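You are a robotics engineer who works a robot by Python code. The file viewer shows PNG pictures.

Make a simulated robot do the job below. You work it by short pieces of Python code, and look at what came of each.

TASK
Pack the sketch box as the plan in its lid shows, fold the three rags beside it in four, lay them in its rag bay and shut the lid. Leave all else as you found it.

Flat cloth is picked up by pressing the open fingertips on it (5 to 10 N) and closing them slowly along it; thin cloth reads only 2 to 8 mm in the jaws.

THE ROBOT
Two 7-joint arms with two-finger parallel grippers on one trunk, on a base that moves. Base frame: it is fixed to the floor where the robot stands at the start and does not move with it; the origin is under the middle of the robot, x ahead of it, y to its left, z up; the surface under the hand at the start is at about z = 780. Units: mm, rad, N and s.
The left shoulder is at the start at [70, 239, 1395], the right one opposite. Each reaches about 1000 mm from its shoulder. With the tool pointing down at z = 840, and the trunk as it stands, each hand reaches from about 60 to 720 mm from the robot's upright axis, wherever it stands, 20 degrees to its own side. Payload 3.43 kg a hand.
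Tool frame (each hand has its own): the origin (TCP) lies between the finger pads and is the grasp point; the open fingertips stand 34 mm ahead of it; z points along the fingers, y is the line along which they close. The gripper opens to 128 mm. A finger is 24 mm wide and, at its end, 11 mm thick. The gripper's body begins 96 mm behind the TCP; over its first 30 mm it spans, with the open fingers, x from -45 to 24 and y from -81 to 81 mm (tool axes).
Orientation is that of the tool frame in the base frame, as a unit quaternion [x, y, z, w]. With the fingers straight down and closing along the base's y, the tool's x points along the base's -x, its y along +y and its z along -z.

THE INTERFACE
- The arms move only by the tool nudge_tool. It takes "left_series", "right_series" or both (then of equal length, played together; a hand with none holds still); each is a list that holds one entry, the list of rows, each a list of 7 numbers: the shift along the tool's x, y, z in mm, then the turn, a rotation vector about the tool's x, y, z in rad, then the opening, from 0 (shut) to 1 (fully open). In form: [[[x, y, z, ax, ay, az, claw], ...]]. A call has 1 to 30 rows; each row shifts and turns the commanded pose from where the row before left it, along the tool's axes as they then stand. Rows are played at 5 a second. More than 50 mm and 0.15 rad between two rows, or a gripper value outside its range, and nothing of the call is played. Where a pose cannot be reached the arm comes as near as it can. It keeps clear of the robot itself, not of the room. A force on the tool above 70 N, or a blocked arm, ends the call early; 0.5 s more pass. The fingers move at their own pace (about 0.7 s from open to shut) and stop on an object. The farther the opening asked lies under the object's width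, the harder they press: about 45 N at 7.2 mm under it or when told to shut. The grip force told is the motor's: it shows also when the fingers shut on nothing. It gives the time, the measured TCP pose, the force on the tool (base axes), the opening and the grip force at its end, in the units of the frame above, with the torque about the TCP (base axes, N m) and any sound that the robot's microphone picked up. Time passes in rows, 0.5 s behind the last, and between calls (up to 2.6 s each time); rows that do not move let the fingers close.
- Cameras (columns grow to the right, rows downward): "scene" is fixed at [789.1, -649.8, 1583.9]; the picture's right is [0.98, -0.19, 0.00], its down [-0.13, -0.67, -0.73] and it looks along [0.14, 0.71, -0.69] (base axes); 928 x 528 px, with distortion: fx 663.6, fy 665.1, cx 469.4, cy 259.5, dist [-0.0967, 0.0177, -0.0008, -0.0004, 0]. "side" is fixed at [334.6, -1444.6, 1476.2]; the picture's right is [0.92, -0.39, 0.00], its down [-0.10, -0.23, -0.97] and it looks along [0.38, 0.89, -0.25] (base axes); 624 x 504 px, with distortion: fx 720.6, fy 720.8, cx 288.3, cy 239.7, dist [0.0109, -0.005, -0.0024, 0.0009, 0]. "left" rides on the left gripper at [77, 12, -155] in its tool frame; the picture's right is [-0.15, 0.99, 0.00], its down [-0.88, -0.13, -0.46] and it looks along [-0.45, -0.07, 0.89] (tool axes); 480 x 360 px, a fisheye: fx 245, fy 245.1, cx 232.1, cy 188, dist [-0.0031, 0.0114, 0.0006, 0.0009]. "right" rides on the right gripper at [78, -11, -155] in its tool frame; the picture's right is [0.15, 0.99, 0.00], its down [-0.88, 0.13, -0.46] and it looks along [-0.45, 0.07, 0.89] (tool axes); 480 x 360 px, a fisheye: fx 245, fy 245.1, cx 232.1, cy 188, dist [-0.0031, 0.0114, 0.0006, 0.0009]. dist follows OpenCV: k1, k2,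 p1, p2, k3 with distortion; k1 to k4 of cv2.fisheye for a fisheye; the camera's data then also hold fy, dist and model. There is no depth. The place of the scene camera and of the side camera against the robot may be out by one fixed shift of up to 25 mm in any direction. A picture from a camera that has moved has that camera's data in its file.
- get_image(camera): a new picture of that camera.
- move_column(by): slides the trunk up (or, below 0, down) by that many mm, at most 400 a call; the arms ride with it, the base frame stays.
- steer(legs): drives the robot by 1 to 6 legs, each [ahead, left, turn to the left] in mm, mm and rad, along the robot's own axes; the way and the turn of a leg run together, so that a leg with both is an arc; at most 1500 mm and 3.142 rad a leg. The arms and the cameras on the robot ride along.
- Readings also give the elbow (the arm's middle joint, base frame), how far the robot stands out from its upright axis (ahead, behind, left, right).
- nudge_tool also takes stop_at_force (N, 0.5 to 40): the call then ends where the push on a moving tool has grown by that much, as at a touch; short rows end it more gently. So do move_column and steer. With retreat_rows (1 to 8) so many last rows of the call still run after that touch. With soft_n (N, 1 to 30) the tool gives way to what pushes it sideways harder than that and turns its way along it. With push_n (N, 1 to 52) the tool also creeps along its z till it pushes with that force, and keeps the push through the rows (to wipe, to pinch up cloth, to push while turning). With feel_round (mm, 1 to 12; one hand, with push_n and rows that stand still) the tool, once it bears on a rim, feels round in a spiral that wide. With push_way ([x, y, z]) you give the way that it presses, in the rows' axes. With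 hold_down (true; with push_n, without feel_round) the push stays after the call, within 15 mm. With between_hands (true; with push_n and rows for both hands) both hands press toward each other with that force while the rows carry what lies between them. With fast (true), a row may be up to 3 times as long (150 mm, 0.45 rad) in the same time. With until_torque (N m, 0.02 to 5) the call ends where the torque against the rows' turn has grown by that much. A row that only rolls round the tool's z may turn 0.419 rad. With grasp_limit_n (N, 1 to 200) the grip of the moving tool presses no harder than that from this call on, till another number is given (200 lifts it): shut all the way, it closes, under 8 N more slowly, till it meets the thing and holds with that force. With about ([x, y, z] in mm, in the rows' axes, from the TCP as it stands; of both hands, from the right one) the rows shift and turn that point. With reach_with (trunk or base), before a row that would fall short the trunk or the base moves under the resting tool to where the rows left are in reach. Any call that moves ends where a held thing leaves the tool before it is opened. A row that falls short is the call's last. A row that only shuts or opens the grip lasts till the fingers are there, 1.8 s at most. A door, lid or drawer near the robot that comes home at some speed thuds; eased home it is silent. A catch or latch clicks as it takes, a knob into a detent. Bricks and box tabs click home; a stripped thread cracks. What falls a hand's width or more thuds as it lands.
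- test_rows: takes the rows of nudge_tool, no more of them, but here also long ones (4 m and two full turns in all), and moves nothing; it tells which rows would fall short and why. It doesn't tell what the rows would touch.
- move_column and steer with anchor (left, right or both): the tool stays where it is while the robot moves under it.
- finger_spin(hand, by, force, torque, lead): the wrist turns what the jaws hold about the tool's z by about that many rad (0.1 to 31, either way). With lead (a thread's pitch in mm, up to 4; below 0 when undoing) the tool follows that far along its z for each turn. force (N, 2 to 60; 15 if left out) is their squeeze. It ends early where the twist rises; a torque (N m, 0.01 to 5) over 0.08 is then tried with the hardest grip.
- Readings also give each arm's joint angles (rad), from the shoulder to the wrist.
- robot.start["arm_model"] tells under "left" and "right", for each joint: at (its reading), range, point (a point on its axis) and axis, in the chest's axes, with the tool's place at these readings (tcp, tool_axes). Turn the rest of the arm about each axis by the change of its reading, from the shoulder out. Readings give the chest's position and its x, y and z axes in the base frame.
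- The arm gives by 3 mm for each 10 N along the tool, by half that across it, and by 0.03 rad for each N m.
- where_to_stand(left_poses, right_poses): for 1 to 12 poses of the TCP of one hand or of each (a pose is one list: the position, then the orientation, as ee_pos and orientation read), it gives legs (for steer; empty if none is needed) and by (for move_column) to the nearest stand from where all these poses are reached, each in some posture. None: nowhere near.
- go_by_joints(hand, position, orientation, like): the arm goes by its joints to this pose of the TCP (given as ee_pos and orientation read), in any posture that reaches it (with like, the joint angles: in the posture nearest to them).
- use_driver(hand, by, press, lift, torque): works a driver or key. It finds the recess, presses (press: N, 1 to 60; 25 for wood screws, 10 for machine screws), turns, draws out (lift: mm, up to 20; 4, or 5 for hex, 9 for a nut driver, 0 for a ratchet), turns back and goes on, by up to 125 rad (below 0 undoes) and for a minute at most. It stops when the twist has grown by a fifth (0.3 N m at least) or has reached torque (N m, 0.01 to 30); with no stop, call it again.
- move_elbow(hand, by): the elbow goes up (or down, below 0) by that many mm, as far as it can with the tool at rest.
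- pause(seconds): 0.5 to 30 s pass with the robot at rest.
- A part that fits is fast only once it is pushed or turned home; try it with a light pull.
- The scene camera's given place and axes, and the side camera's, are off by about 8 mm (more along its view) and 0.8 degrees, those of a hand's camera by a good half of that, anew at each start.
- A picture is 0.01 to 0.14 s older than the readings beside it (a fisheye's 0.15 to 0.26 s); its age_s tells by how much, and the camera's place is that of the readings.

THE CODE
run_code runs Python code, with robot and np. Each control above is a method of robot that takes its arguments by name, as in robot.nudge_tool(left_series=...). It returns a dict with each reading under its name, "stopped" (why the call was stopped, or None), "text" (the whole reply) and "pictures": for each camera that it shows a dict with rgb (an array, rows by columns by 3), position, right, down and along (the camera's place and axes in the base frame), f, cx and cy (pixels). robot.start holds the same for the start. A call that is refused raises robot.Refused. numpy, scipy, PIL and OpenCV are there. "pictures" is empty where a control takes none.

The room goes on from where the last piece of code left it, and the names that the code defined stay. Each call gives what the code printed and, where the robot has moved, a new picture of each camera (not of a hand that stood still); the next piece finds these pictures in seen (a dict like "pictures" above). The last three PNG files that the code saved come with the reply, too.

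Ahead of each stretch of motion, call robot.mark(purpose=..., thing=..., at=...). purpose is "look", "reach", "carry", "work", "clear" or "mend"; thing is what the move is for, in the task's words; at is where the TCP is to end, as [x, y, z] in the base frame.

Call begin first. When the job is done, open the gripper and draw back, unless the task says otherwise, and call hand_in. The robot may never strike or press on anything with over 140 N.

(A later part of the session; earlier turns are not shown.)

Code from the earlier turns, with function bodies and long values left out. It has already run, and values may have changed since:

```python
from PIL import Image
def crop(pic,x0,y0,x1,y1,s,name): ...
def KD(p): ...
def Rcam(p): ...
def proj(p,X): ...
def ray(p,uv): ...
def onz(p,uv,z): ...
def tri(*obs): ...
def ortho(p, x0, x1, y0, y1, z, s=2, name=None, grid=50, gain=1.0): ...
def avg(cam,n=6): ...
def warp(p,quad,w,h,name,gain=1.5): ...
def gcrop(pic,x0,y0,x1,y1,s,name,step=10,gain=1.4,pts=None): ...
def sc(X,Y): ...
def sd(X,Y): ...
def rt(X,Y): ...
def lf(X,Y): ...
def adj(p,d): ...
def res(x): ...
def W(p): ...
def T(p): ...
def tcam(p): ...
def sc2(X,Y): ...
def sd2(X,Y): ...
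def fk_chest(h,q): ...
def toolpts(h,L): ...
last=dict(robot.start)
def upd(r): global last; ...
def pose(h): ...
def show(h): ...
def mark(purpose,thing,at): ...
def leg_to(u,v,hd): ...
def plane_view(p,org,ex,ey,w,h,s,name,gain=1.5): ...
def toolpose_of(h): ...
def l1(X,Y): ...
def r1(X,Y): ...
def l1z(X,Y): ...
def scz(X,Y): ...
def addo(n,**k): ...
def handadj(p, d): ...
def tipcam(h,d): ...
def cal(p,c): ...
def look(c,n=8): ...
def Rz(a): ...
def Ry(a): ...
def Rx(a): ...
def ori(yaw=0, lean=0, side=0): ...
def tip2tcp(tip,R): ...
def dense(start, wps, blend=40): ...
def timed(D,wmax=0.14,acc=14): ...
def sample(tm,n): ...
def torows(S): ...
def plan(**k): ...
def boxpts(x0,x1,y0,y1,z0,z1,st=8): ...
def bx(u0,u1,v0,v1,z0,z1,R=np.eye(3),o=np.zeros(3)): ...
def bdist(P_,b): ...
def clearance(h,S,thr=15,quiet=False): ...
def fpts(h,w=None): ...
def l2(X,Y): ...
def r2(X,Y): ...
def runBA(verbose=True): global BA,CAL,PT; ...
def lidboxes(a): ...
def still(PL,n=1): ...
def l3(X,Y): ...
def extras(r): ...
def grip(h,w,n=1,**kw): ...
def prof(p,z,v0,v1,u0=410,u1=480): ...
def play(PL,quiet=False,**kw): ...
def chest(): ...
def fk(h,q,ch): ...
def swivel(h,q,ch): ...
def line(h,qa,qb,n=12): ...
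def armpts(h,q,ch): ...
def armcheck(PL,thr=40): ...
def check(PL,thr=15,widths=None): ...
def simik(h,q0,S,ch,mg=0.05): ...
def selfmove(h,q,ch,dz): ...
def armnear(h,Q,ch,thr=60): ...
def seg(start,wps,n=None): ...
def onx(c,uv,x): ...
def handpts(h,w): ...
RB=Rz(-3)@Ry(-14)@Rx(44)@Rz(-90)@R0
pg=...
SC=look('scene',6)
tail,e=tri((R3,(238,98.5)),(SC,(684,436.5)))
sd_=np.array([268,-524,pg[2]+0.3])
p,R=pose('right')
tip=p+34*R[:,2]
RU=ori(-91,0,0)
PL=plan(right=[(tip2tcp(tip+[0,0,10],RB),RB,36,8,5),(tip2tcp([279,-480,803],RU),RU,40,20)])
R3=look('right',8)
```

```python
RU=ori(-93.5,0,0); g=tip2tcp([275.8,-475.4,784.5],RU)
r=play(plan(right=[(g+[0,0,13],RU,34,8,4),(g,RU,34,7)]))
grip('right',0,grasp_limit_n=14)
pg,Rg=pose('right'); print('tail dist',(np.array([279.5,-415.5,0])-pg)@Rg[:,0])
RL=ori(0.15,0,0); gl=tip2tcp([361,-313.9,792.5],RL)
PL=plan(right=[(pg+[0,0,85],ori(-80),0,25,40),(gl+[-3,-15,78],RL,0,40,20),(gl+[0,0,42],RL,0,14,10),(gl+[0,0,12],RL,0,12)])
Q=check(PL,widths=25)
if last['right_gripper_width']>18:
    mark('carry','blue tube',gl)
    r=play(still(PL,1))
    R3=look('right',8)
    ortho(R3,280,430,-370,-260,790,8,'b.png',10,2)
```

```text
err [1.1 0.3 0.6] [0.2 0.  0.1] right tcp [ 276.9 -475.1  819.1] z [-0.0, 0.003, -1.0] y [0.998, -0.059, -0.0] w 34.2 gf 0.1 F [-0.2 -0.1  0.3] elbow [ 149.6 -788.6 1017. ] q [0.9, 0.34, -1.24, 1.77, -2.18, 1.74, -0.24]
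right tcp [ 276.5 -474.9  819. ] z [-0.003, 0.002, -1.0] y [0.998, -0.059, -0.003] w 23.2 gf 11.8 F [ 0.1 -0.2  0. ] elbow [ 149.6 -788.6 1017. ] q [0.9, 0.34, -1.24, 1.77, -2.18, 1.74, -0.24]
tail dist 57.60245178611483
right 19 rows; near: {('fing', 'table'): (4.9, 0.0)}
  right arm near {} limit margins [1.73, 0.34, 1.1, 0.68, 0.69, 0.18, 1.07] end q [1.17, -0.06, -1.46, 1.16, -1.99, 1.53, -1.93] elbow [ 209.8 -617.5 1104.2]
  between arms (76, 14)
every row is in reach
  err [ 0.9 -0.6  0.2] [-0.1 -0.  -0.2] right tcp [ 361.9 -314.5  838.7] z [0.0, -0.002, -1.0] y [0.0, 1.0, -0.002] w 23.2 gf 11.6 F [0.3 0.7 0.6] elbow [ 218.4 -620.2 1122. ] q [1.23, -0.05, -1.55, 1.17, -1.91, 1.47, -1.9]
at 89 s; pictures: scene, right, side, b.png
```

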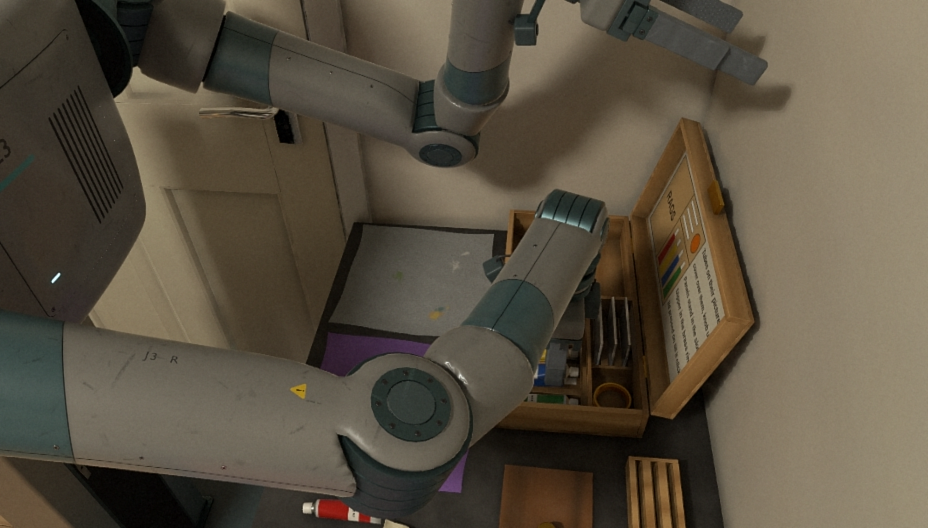

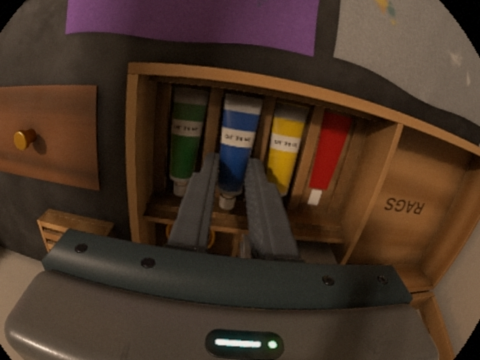

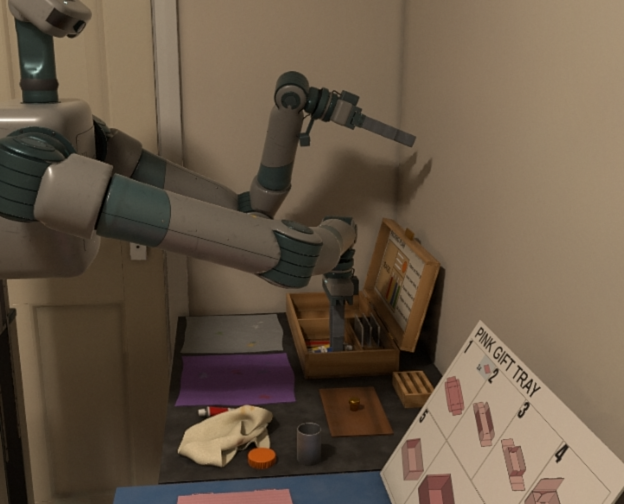

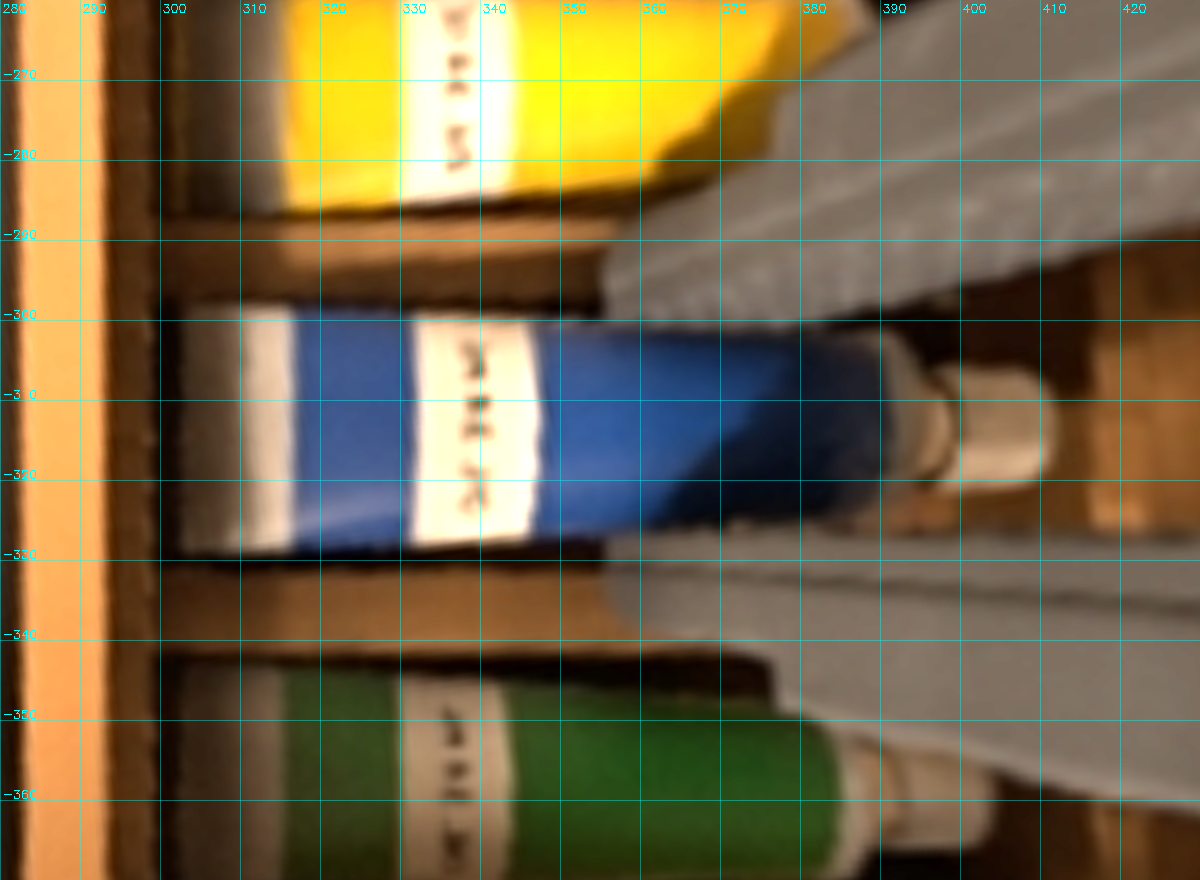

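```python
r=play(plan(right=[(gl+[0,0,-1.5],RL,0,4)]),stop_at_force=3)
mark('clear','blue tube',pose('right')[0])
grip('right',30)
p,R=pose('right')
RR=ori(-174.3,0,-4); gr=tip2tcp([99.8,-534.8,784.5],RR)
PL=plan(right=[(p+[0,0,62],ori(-3),31,14,20),(gr+[15,12,70],ori(-168,0,-4),38,40,40),(gr+[0,0,30],RR,38,16,10),(gr,RR,38,10)])
Q=check(PL)
```

```text
STOP: stopped in row 4 (right hand): the force on the tool changed by as much as was asked; the commanded pose now lies on the row's line, as far along as the tool got ["stopped in row 4 (right hand): the force on the tool changed by as much as was asked; the commanded pose now lies on the row's line, as far along as the tool got"]
  err [ 0.3 -0.3  1.1] [-0.1 -0.  -0.2] right tcp [ 361.3 -314.2  826.1] z [0.0, -0.002, -1.0] y [0.0, 1.0, -0.002] w 23.2 gf 11.9 F [-0.2  0.4  0.9] elbow [ 215.6 -617.9 1116. ] q [1.21, -0.06, -1.56, 1.15, -1.92, 1.45, -1.91]
right tcp [ 360.7 -314.5  826.1] z [0.0, -0.002, -1.0] y [0.0, 1.0, -0.002] w 30.2 gf 0.0 F [0.7 0.1 1.2] elbow [ 215.9 -618.8 1116. ] q [1.21, -0.06, -1.56, 1.15, -1.92, 1.45, -1.91]
right 30 rows; near: {('fing', 'table'): (2.3, 30.0), ('fing', 'floor'): (6.5, 0.0)}
  right arm near {} limit margins [1.69, 0.34, 1.0, 0.17, 0.63, 0.05, 1.09] end q [0.82, 0.49, -1.44, 2.3, -2.24, 1.87, 1.59] elbow [ 106.7 -848.1  998.9]
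  between arms (78, 5)
every row is in reach
at 92 s; pictures: scene, right, side
```

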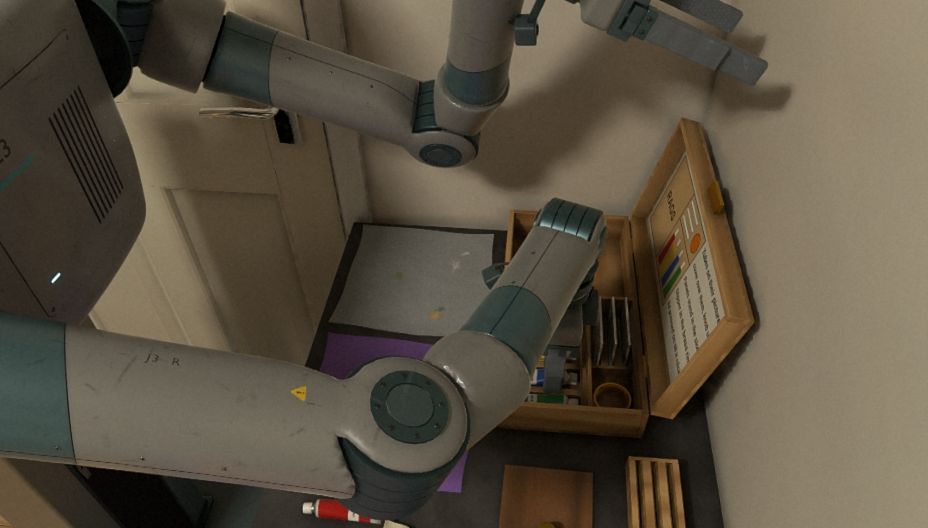

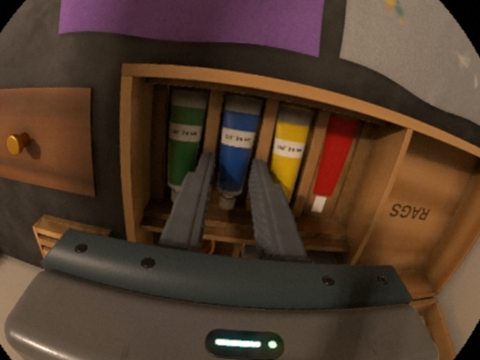

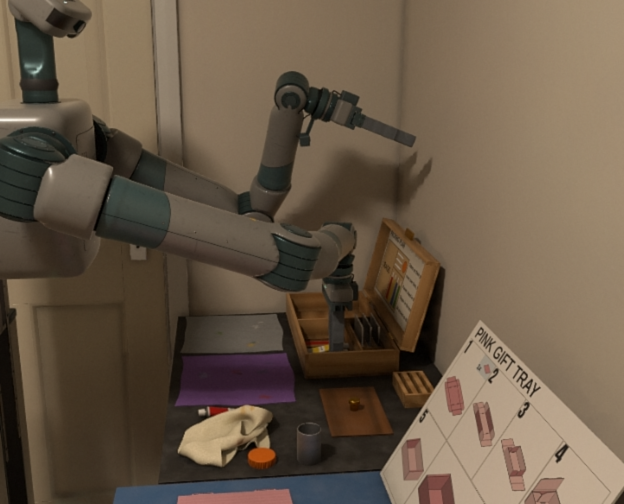

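```python
mark('reach','red tube',gr)
r=play(still(PL,1))
R6=look('right',10)
ortho(R6,30,190,-580,-490,787,6,'a.png',10,1.8)
gcrop(R6,200,0,480,260,5,'b.png',20,1.4)
```

```text
err [ 0.3 -0.9 -0.9] [0.1 0.2 0.3] right tcp [ 100.1 -533.3  817.5] z [-0.003, -0.068, -0.998] y [0.104, -0.992, 0.067] w 39.1 gf 0.0 F [-0.1  0.5 -0.2] elbow [ 151.8 -850.7 1058. ] q [1.03, 0.49, -1.68, 2.29, -2.16, 1.68, 1.71]
at 99 s; pictures: scene, right, side, a.png, b.png
```

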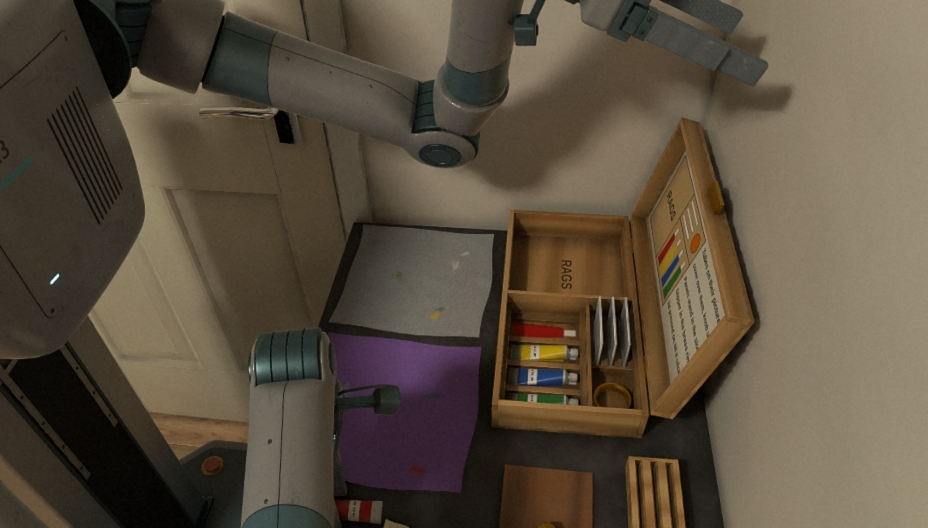

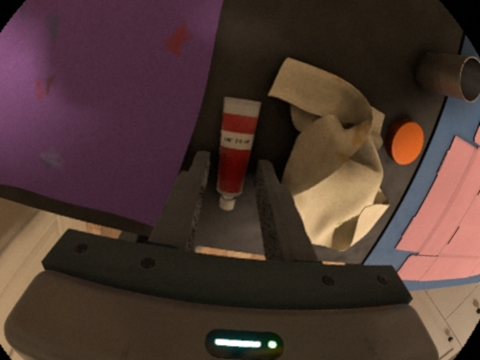

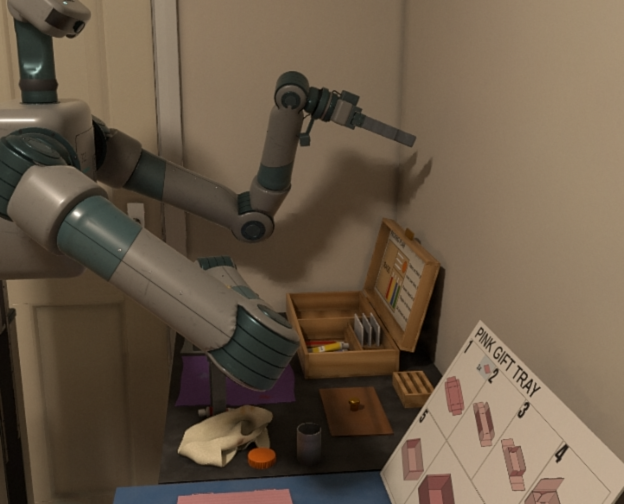

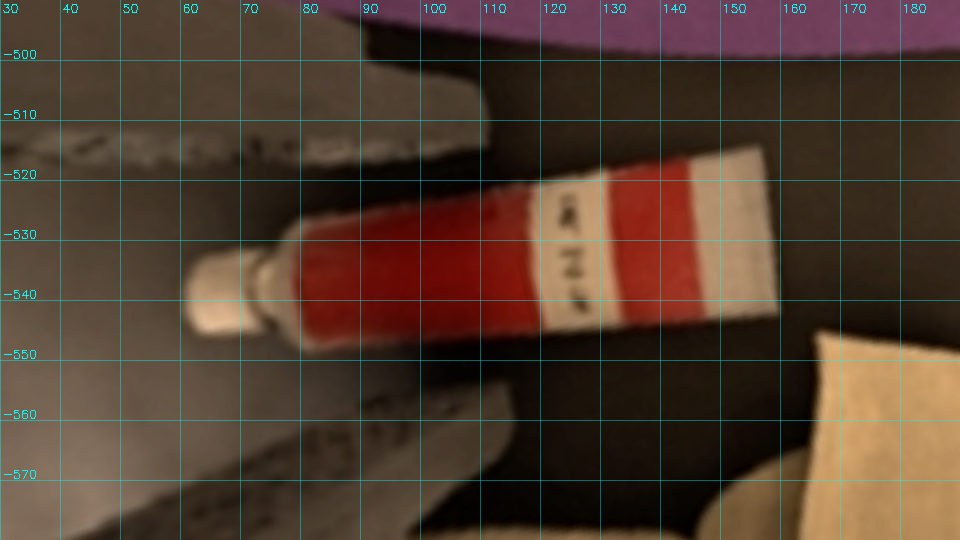

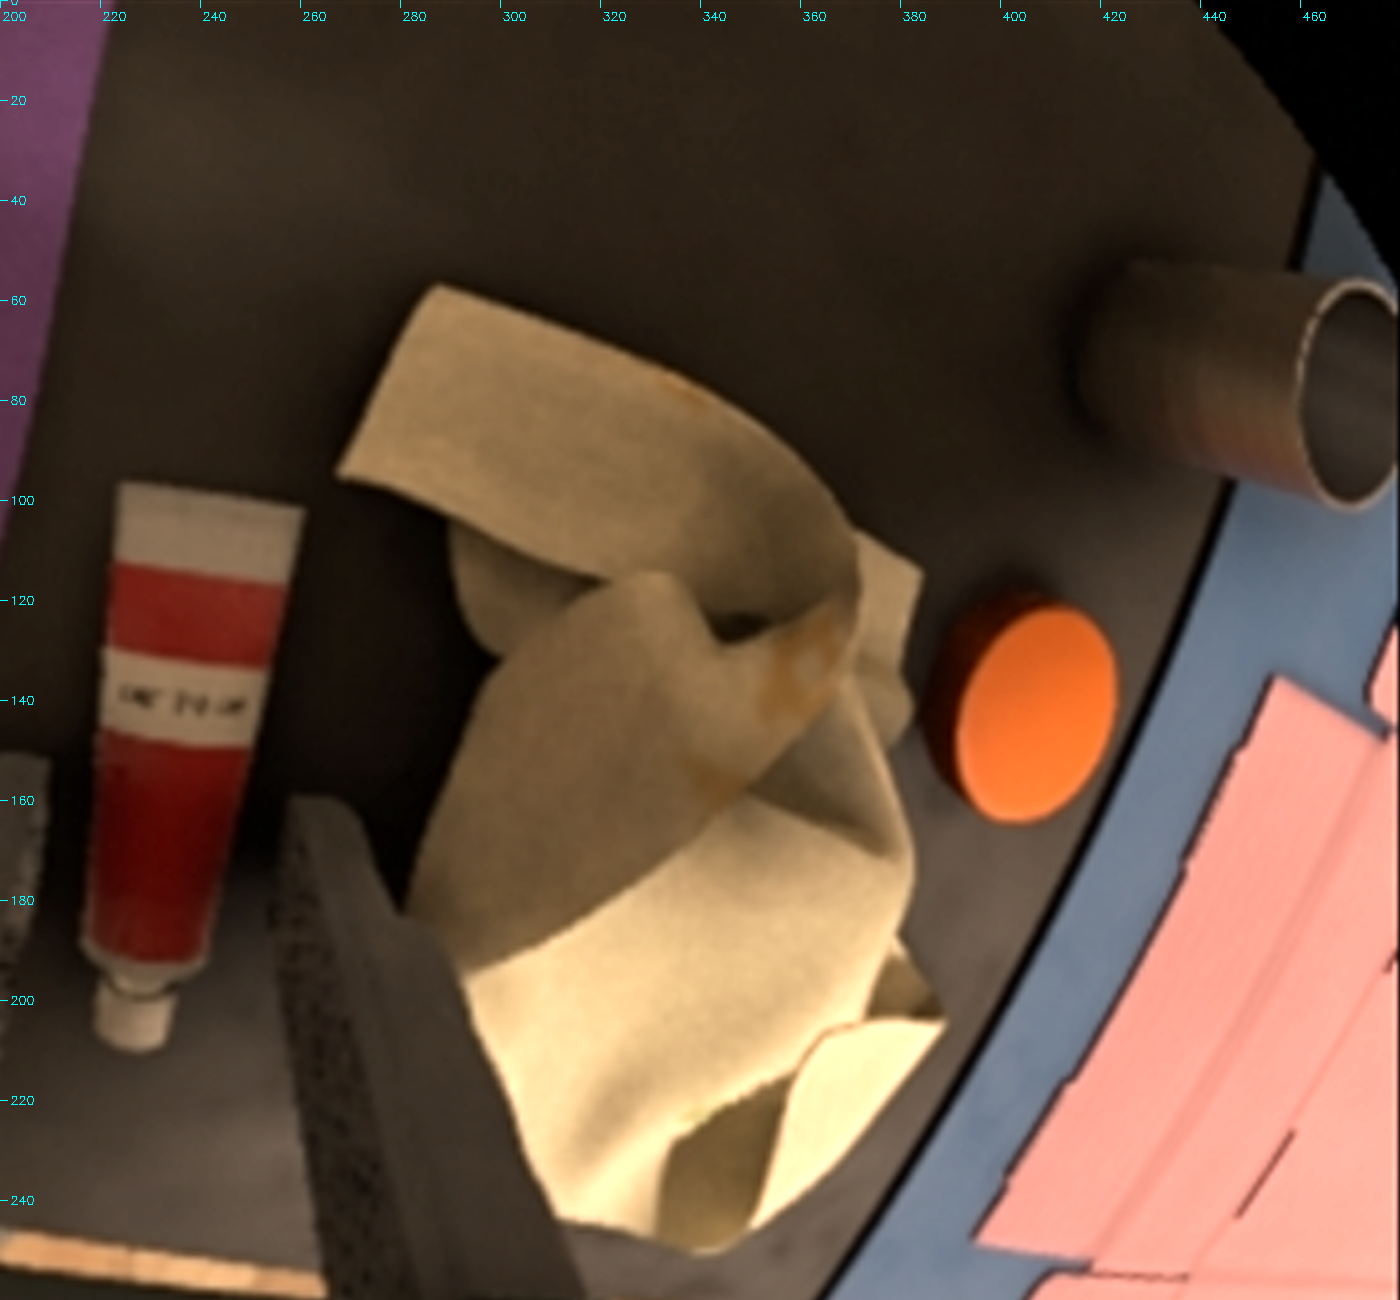

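```python
grip('right',0)
pg,Rg=pose('right')
RL=ori(0.15,0,7); gl=tip2tcp([360,-226.2,794.5],RL)
PL=plan(right=[(pg+[0,3,75],ori(-168,0,-3),0,22,30),(gl+[-25,-30,74],ori(-6,0,7),0,40,25),(gl+[0,-4,45],RL,0,14,10),(gl+[0,-1,12],RL,0,12)])
Q=check(PL,widths=25)
print(robot.test_rows(right_series=[torows([PL['right'][0],PL['right'][12],PL['right'][24],PL['right'][-1]])])['text'])
```

```text
right tcp [ 100.5 -533.1  817.2] z [-0.001, -0.067, -0.998] y [0.104, -0.992, 0.067] w 23.6 gf 11.5 F [0.  0.3 0.2] elbow [ 151.8 -850.7 1057. ] q [1.03, 0.49, -1.68, 2.29, -2.16, 1.68, 1.71]
right 29 rows; near: {('fing', 'table'): (1.6, 0.0), ('fing', 'div'): (6.3, 29.0)}
  right arm near {} limit margins [1.54, 0.2, 0.82, 0.14, 0.7, 0.27, 1.08] end q [1.32, -0.21, -1.74, 0.98, -1.67, 1.22, -1.93] elbow [ 214.2 -556.8 1158. ]
  between arms (51, 23)
every row is in reach
every row is in reach
at 101 s; pictures: scene, right, side
```

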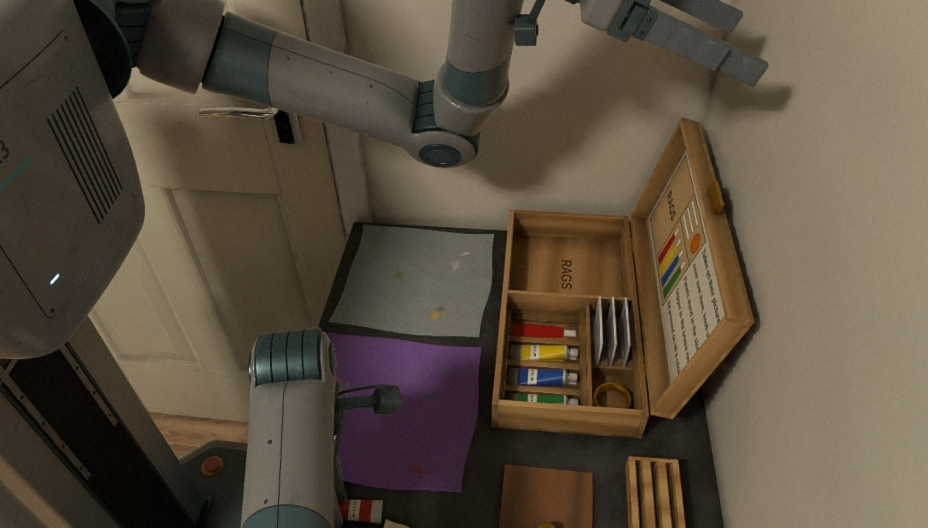

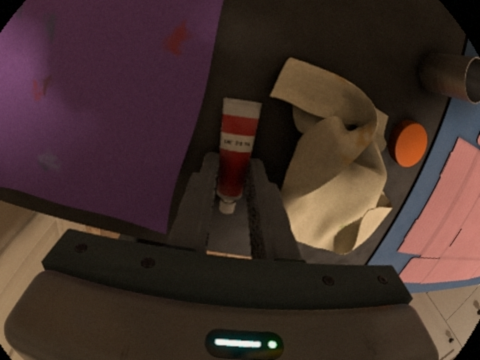

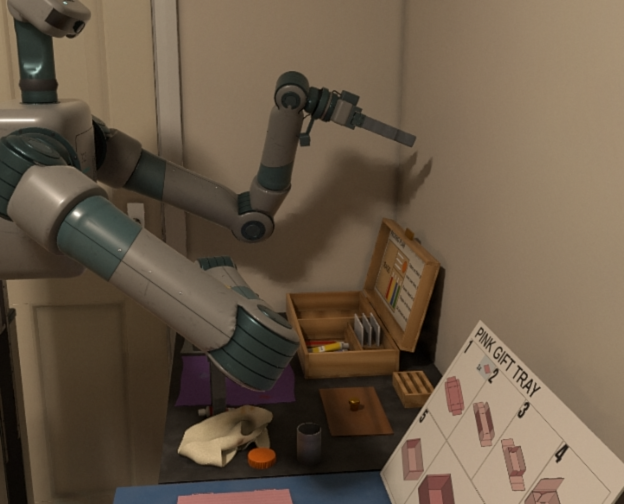

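```python
PL=plan(right=[(pg+[0,3,75],ori(-168,0,-3),0,22,30),(gl+[-10,-28,74],ori(-5,0,7),0,40,22),(gl+[0,-4,47],RL,0,14,10),(gl+[0,-1,12],RL,0,12)])
mark('carry','red tube',gl)
r=play(still(PL,1))
R3=look('right',8)
ortho(R3,280,430,-290,-180,790,8,'b.png',10,2)
```

```text
err [ 0.9 -0.5  1.1] [-0.  -0.1 -0.1] right tcp [ 360.9 -231.8  841.3] z [0.002, 0.121, -0.993] y [-0.001, 0.993, 0.121] w 23.6 gf 12.0 F [ 0.1 -0.2  0.3] elbow [ 215.5 -559.3 1158. ] q [1.32, -0.2, -1.73, 0.99, -1.68, 1.23, -1.92]
at 108 s; pictures: scene, right, side, b.png
```

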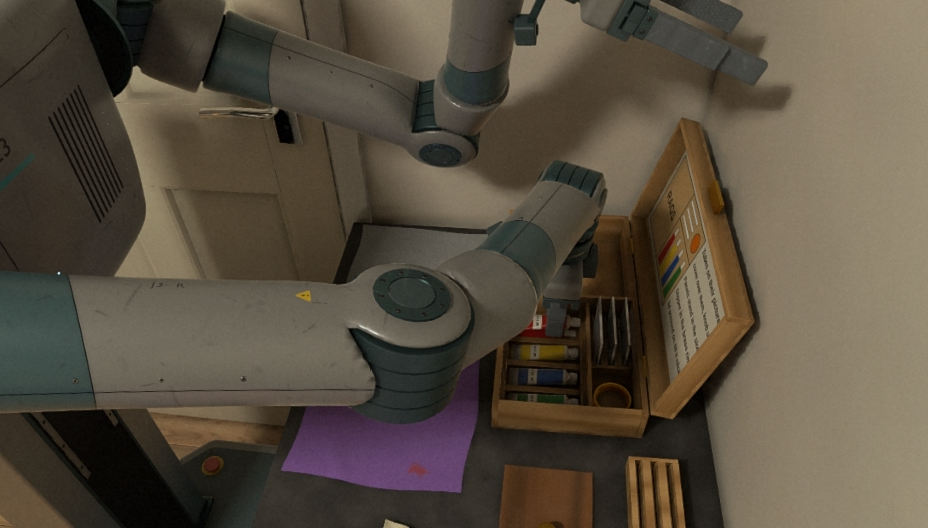

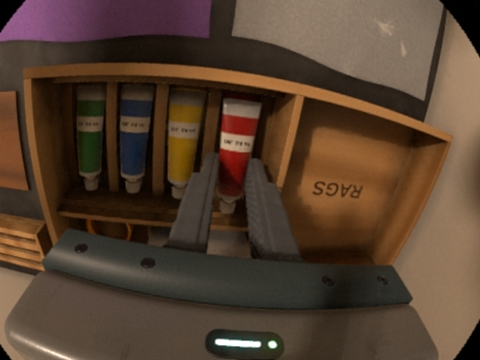

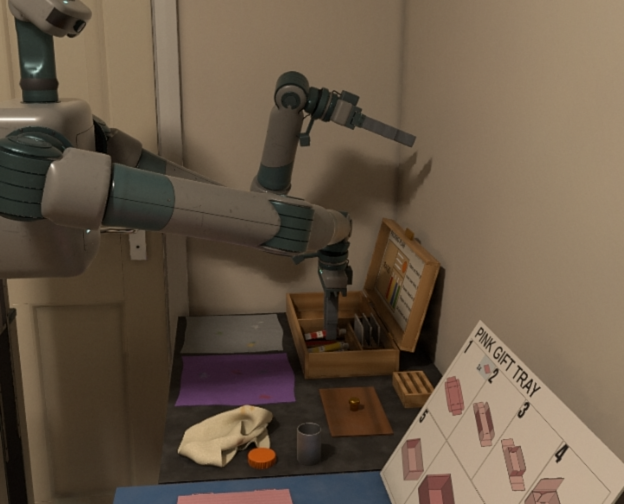

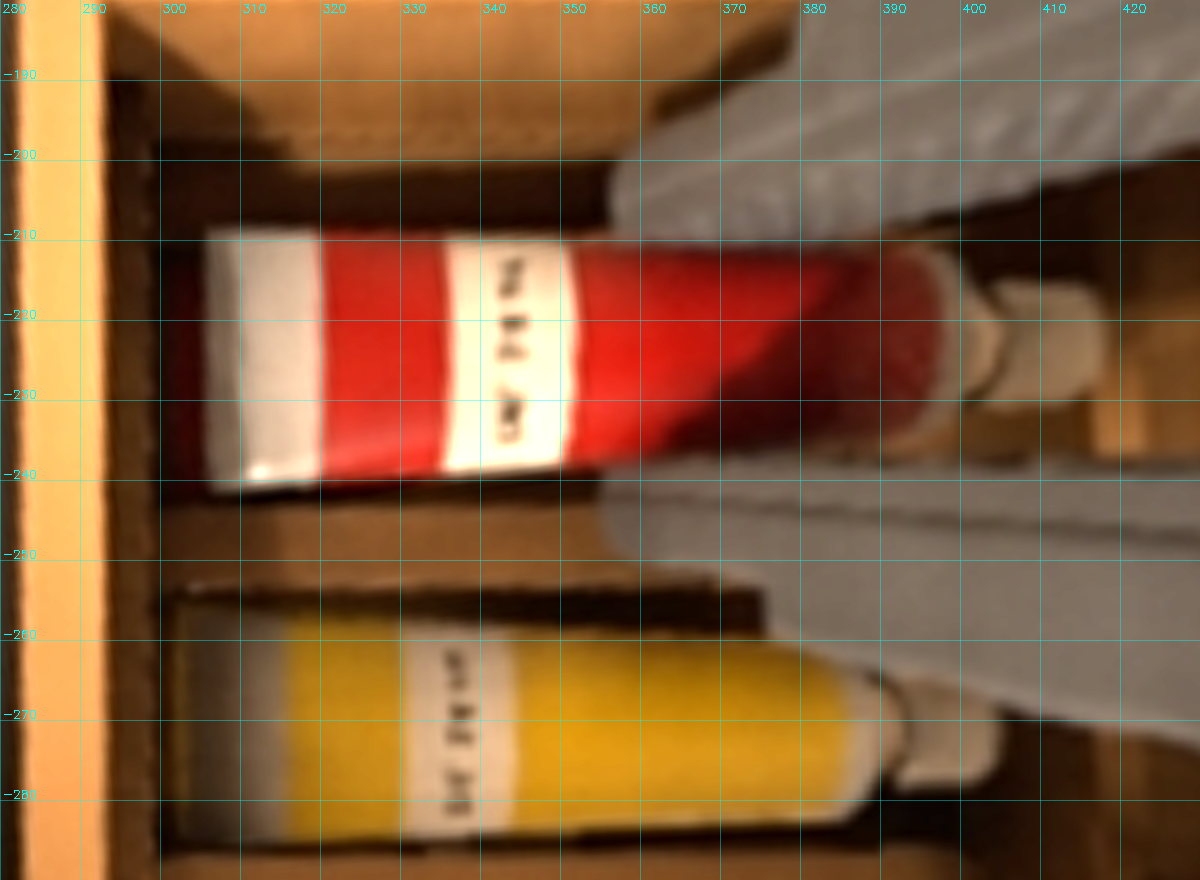

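```python
r=play(plan(right=[(gl+[-1.8,-0.5,6],RL,0,4,2),(gl+[-1.8,0,-2],RL,0,4)]),stop_at_force=3)
mark('clear','red tube',pose('right')[0])
grip('right',30)
a=ortho(R3,270,430,-410,-180,835.5,5,None,10,1.8); b=ortho(BA['L2'],270,430,-410,-180,824,5,None,10,1.8)
Image.fromarray(np.hstack([a,b])).save('a.png')
a=ortho(BA['scene'],270,430,-410,-180,835.5,5,None,10,1.8); b=ortho(BA['scene'],270,430,-410,-180,824,5,None,10,1.8)
Image.fromarray(np.hstack([a,b])).save('b.png')
```

```text
STOP: stopped in row 4 (right hand): the force on the tool changed by as much as was asked; the commanded pose now lies on the row's line, as far along as the tool got ["stopped in row 4 (right hand): the force on the tool changed by as much as was asked; the commanded pose now lies on the row's line, as far along as the tool got"]
  err [-0.3  0.2  2.3] [-0.   0.  -0.1] right tcp [ 357.9 -230.1  828.5] z [0.0, 0.121, -0.993] y [-0.001, 0.993, 0.121] w 23.6 gf 11.5 F [-0.8 -0.1  1.6] elbow [ 212.1 -555.2 1150. ] q [1.3, -0.21, -1.74, 0.97, -1.69, 1.22, -1.93]
right tcp [ 358.2 -229.9  828.9] z [-0.002, 0.119, -0.993] y [-0.001, 0.993, 0.119] w 29.4 gf 0.1 F [-0.5  0.2  2.4] elbow [ 212.1 -555.2 1151. ] q [1.3, -0.21, -1.74, 0.97, -1.69, 1.22, -1.93]
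at 110 s; pictures: scene, right, side, a.png, b.png
```

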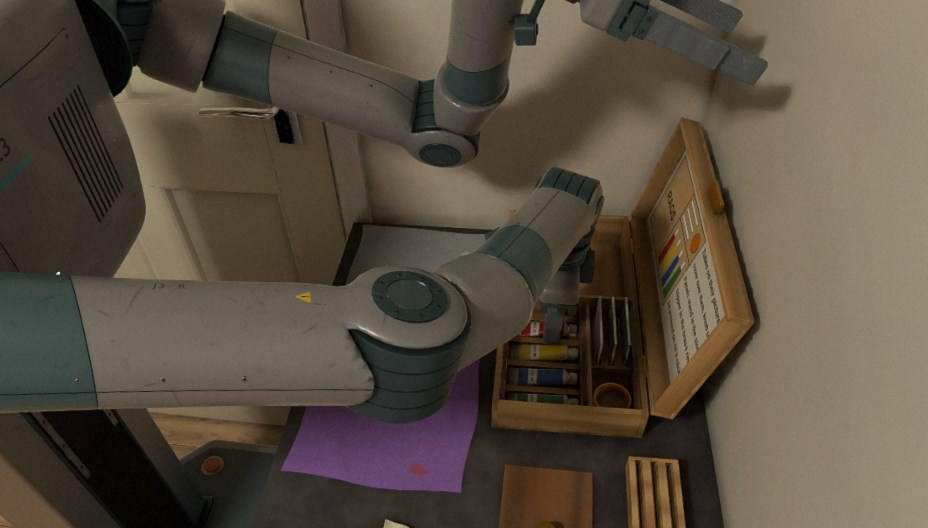

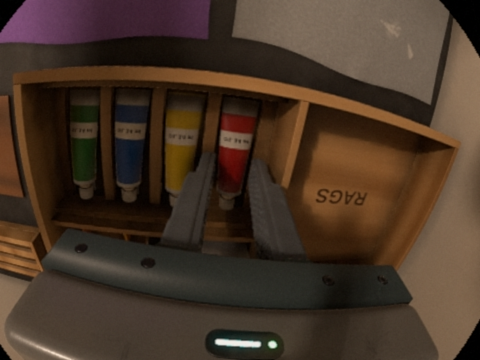

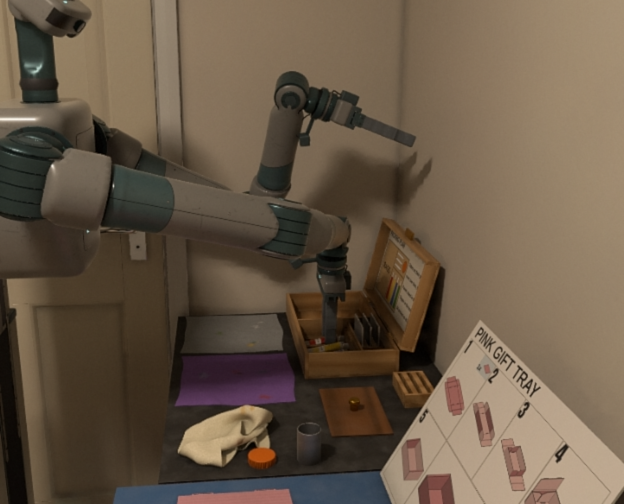

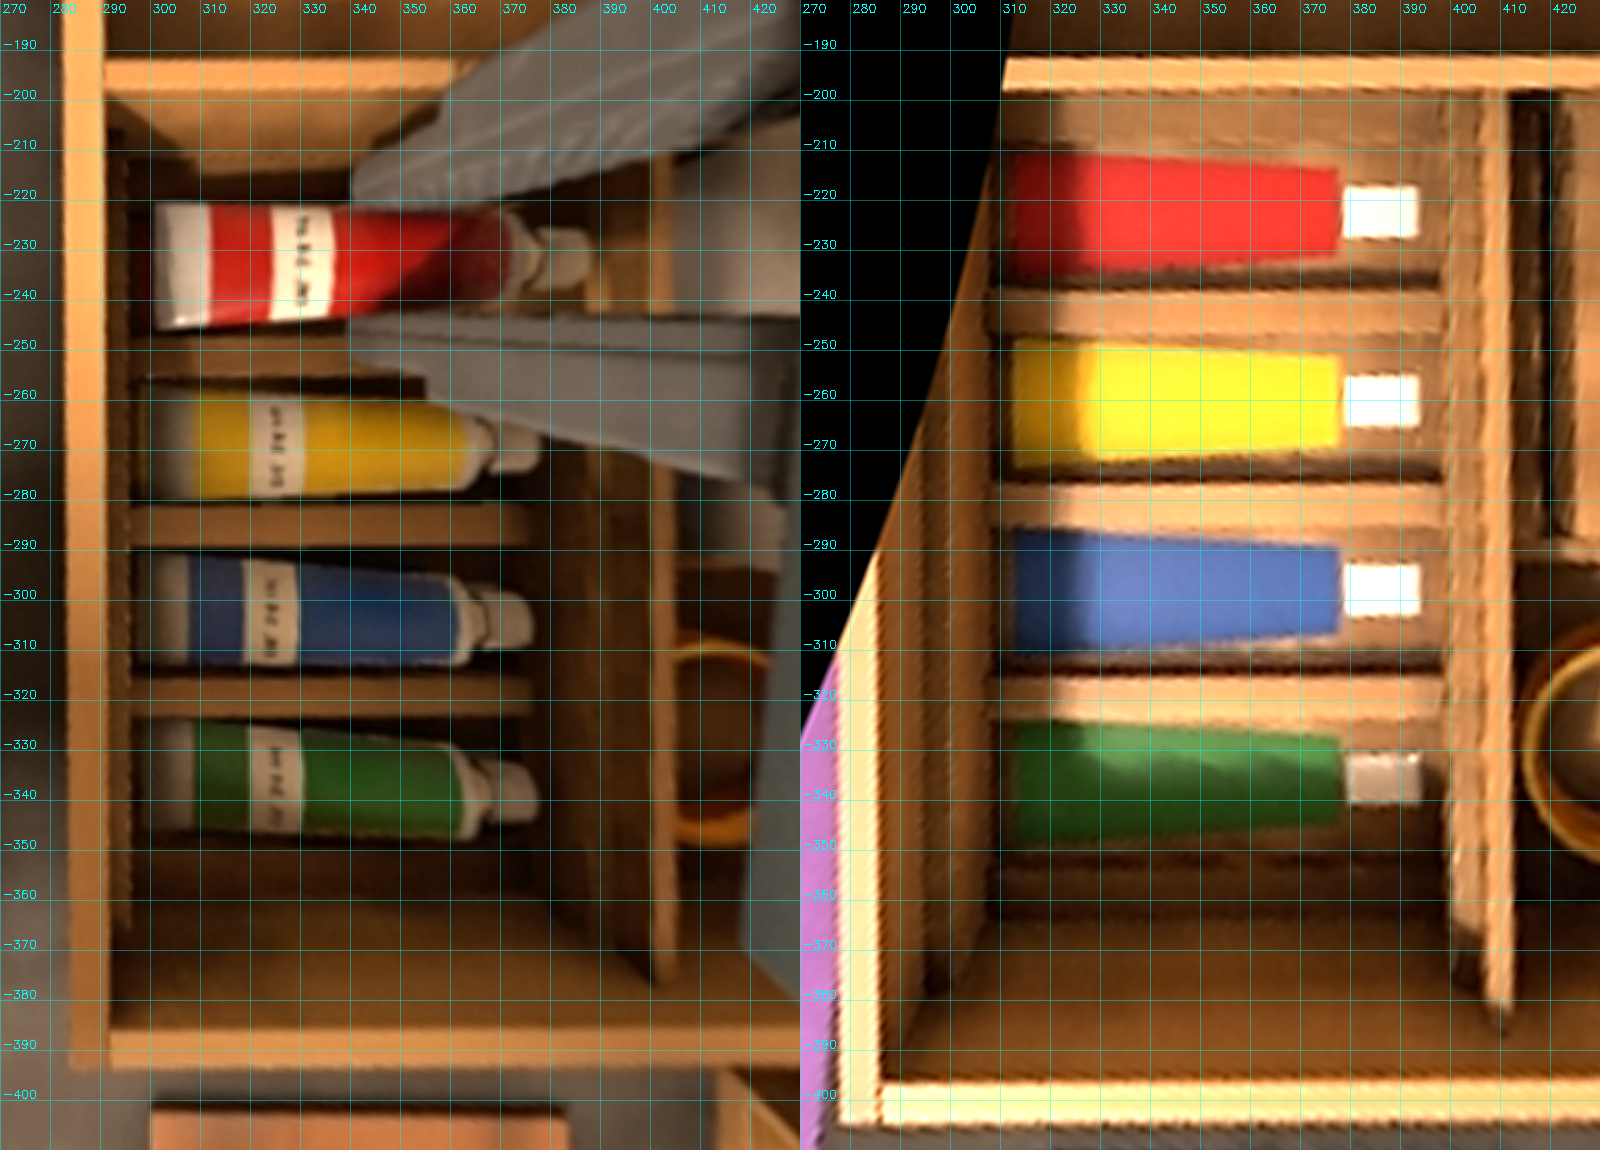

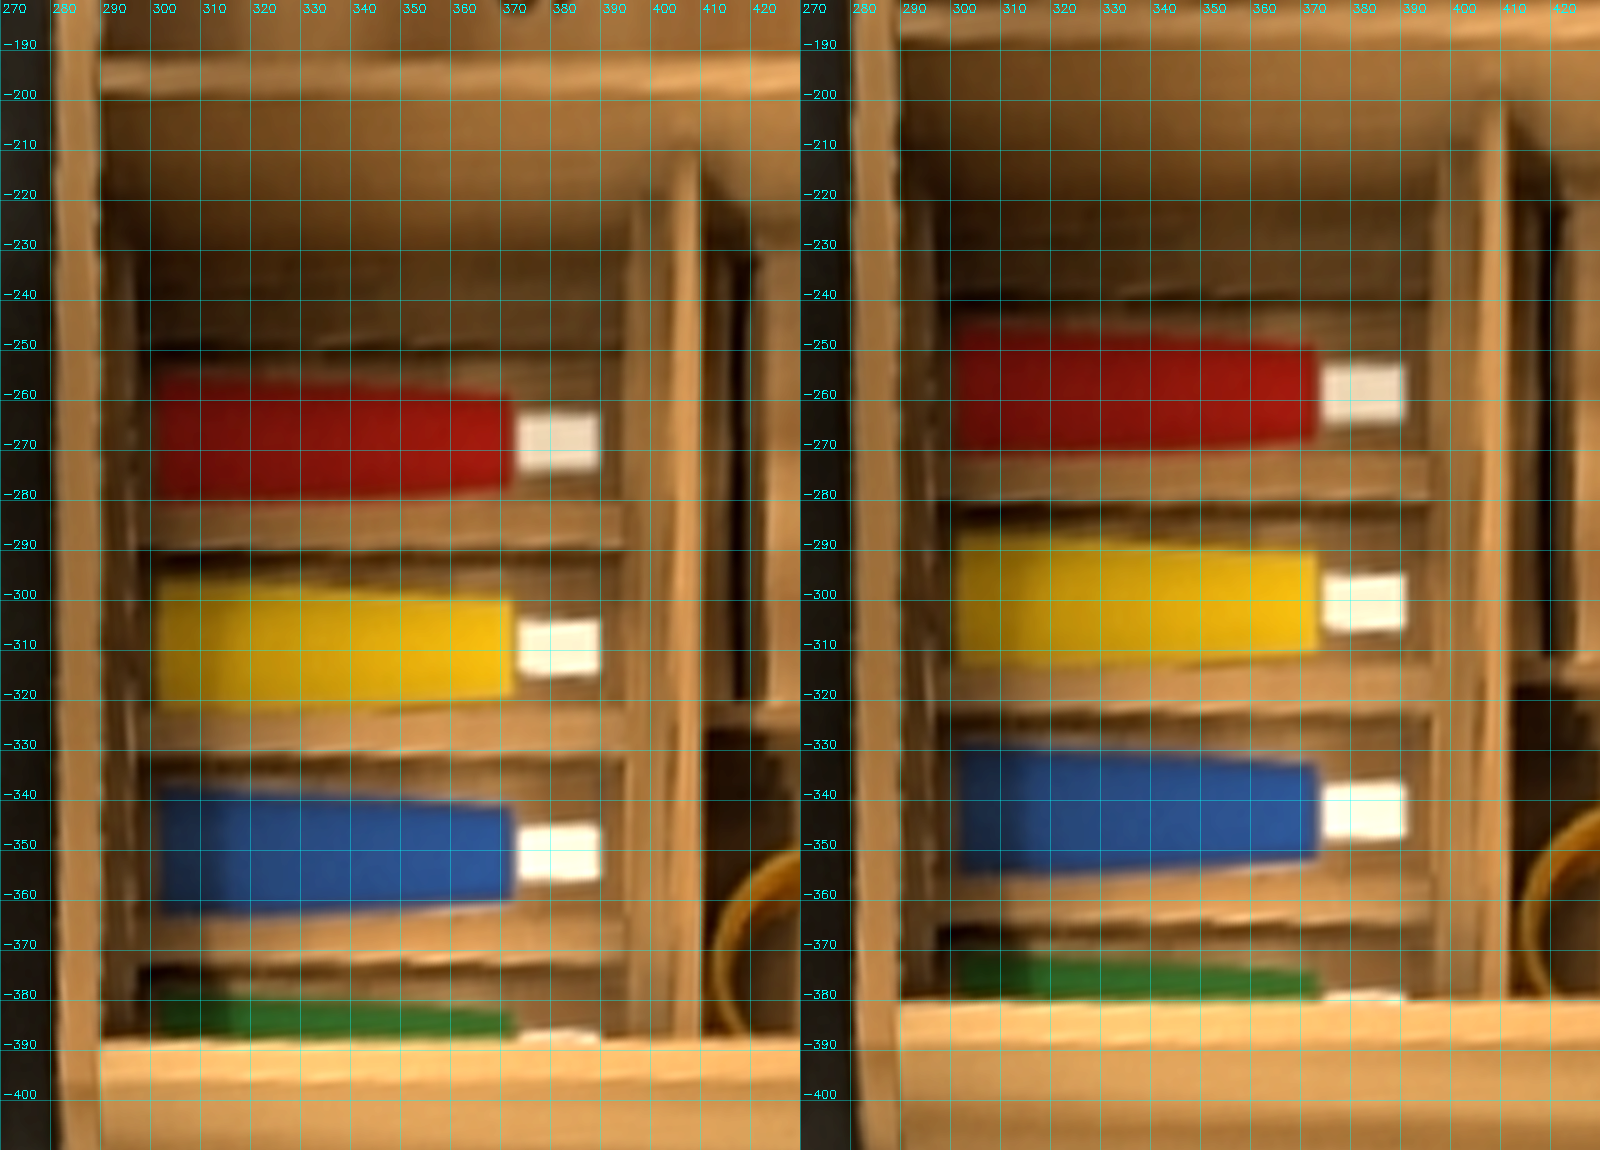

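```python
p,R=pose('right')
RC=ori(-0.9); gc=tip2tcp([358.7,-543.1,787],RC)
PL=plan(right=[(p+[0,-7,58],ori(0,0,6),30,14,20),(gc+[0,15,72],RC,40,40,35),(gc+[0,0,28],RC,40,14,8),(gc,RC,40,10)])
Q=check(PL)
mark('reach','cover',gc)
r=play(still(PL,1))
R7=look('right',10)
ortho(R7,280,440,-650,-430,783,5.5,'a.png',10,2.2)
gcrop(R7,180,120,290,220,9,'b.png',10,2.2)
SC=look('scene',8); gcrop(SC,490,290,700,460,5,'c.png',10)
```

```text
right 17 rows; near: {('fing', 'table'): (7.0, 17.0), ('fing', 'div'): (2.6, 0.0), ('fing', 'floor'): (6.5, 0.0)}
  right arm near {} limit margins [1.51, 0.19, 0.74, 0.88, 1.09, 0.68, 1.07] end q [1.37, 0.43, -1.82, 1.58, -1.77, 1.24, -1.92] elbow [ 208.9 -825.2 1176.3]
  between arms (61, 4)
every row is in reach
  err [ 0.1 -1.6 -2.1] [ 0.1 -0.2  0.1] right tcp [ 358.8 -544.7  818.9] z [0.004, 0.003, -1.0] y [0.015, 1.0, 0.003] w 38.6 gf 0.1 F [0.4 0.7 0.6] elbow [ 208.1 -829.3 1172. ] q [1.36, 0.44, -1.81, 1.57, -1.78, 1.24, -1.93]
at 114 s; pictures: scene, right, side, a.png, b.png, c.png
```

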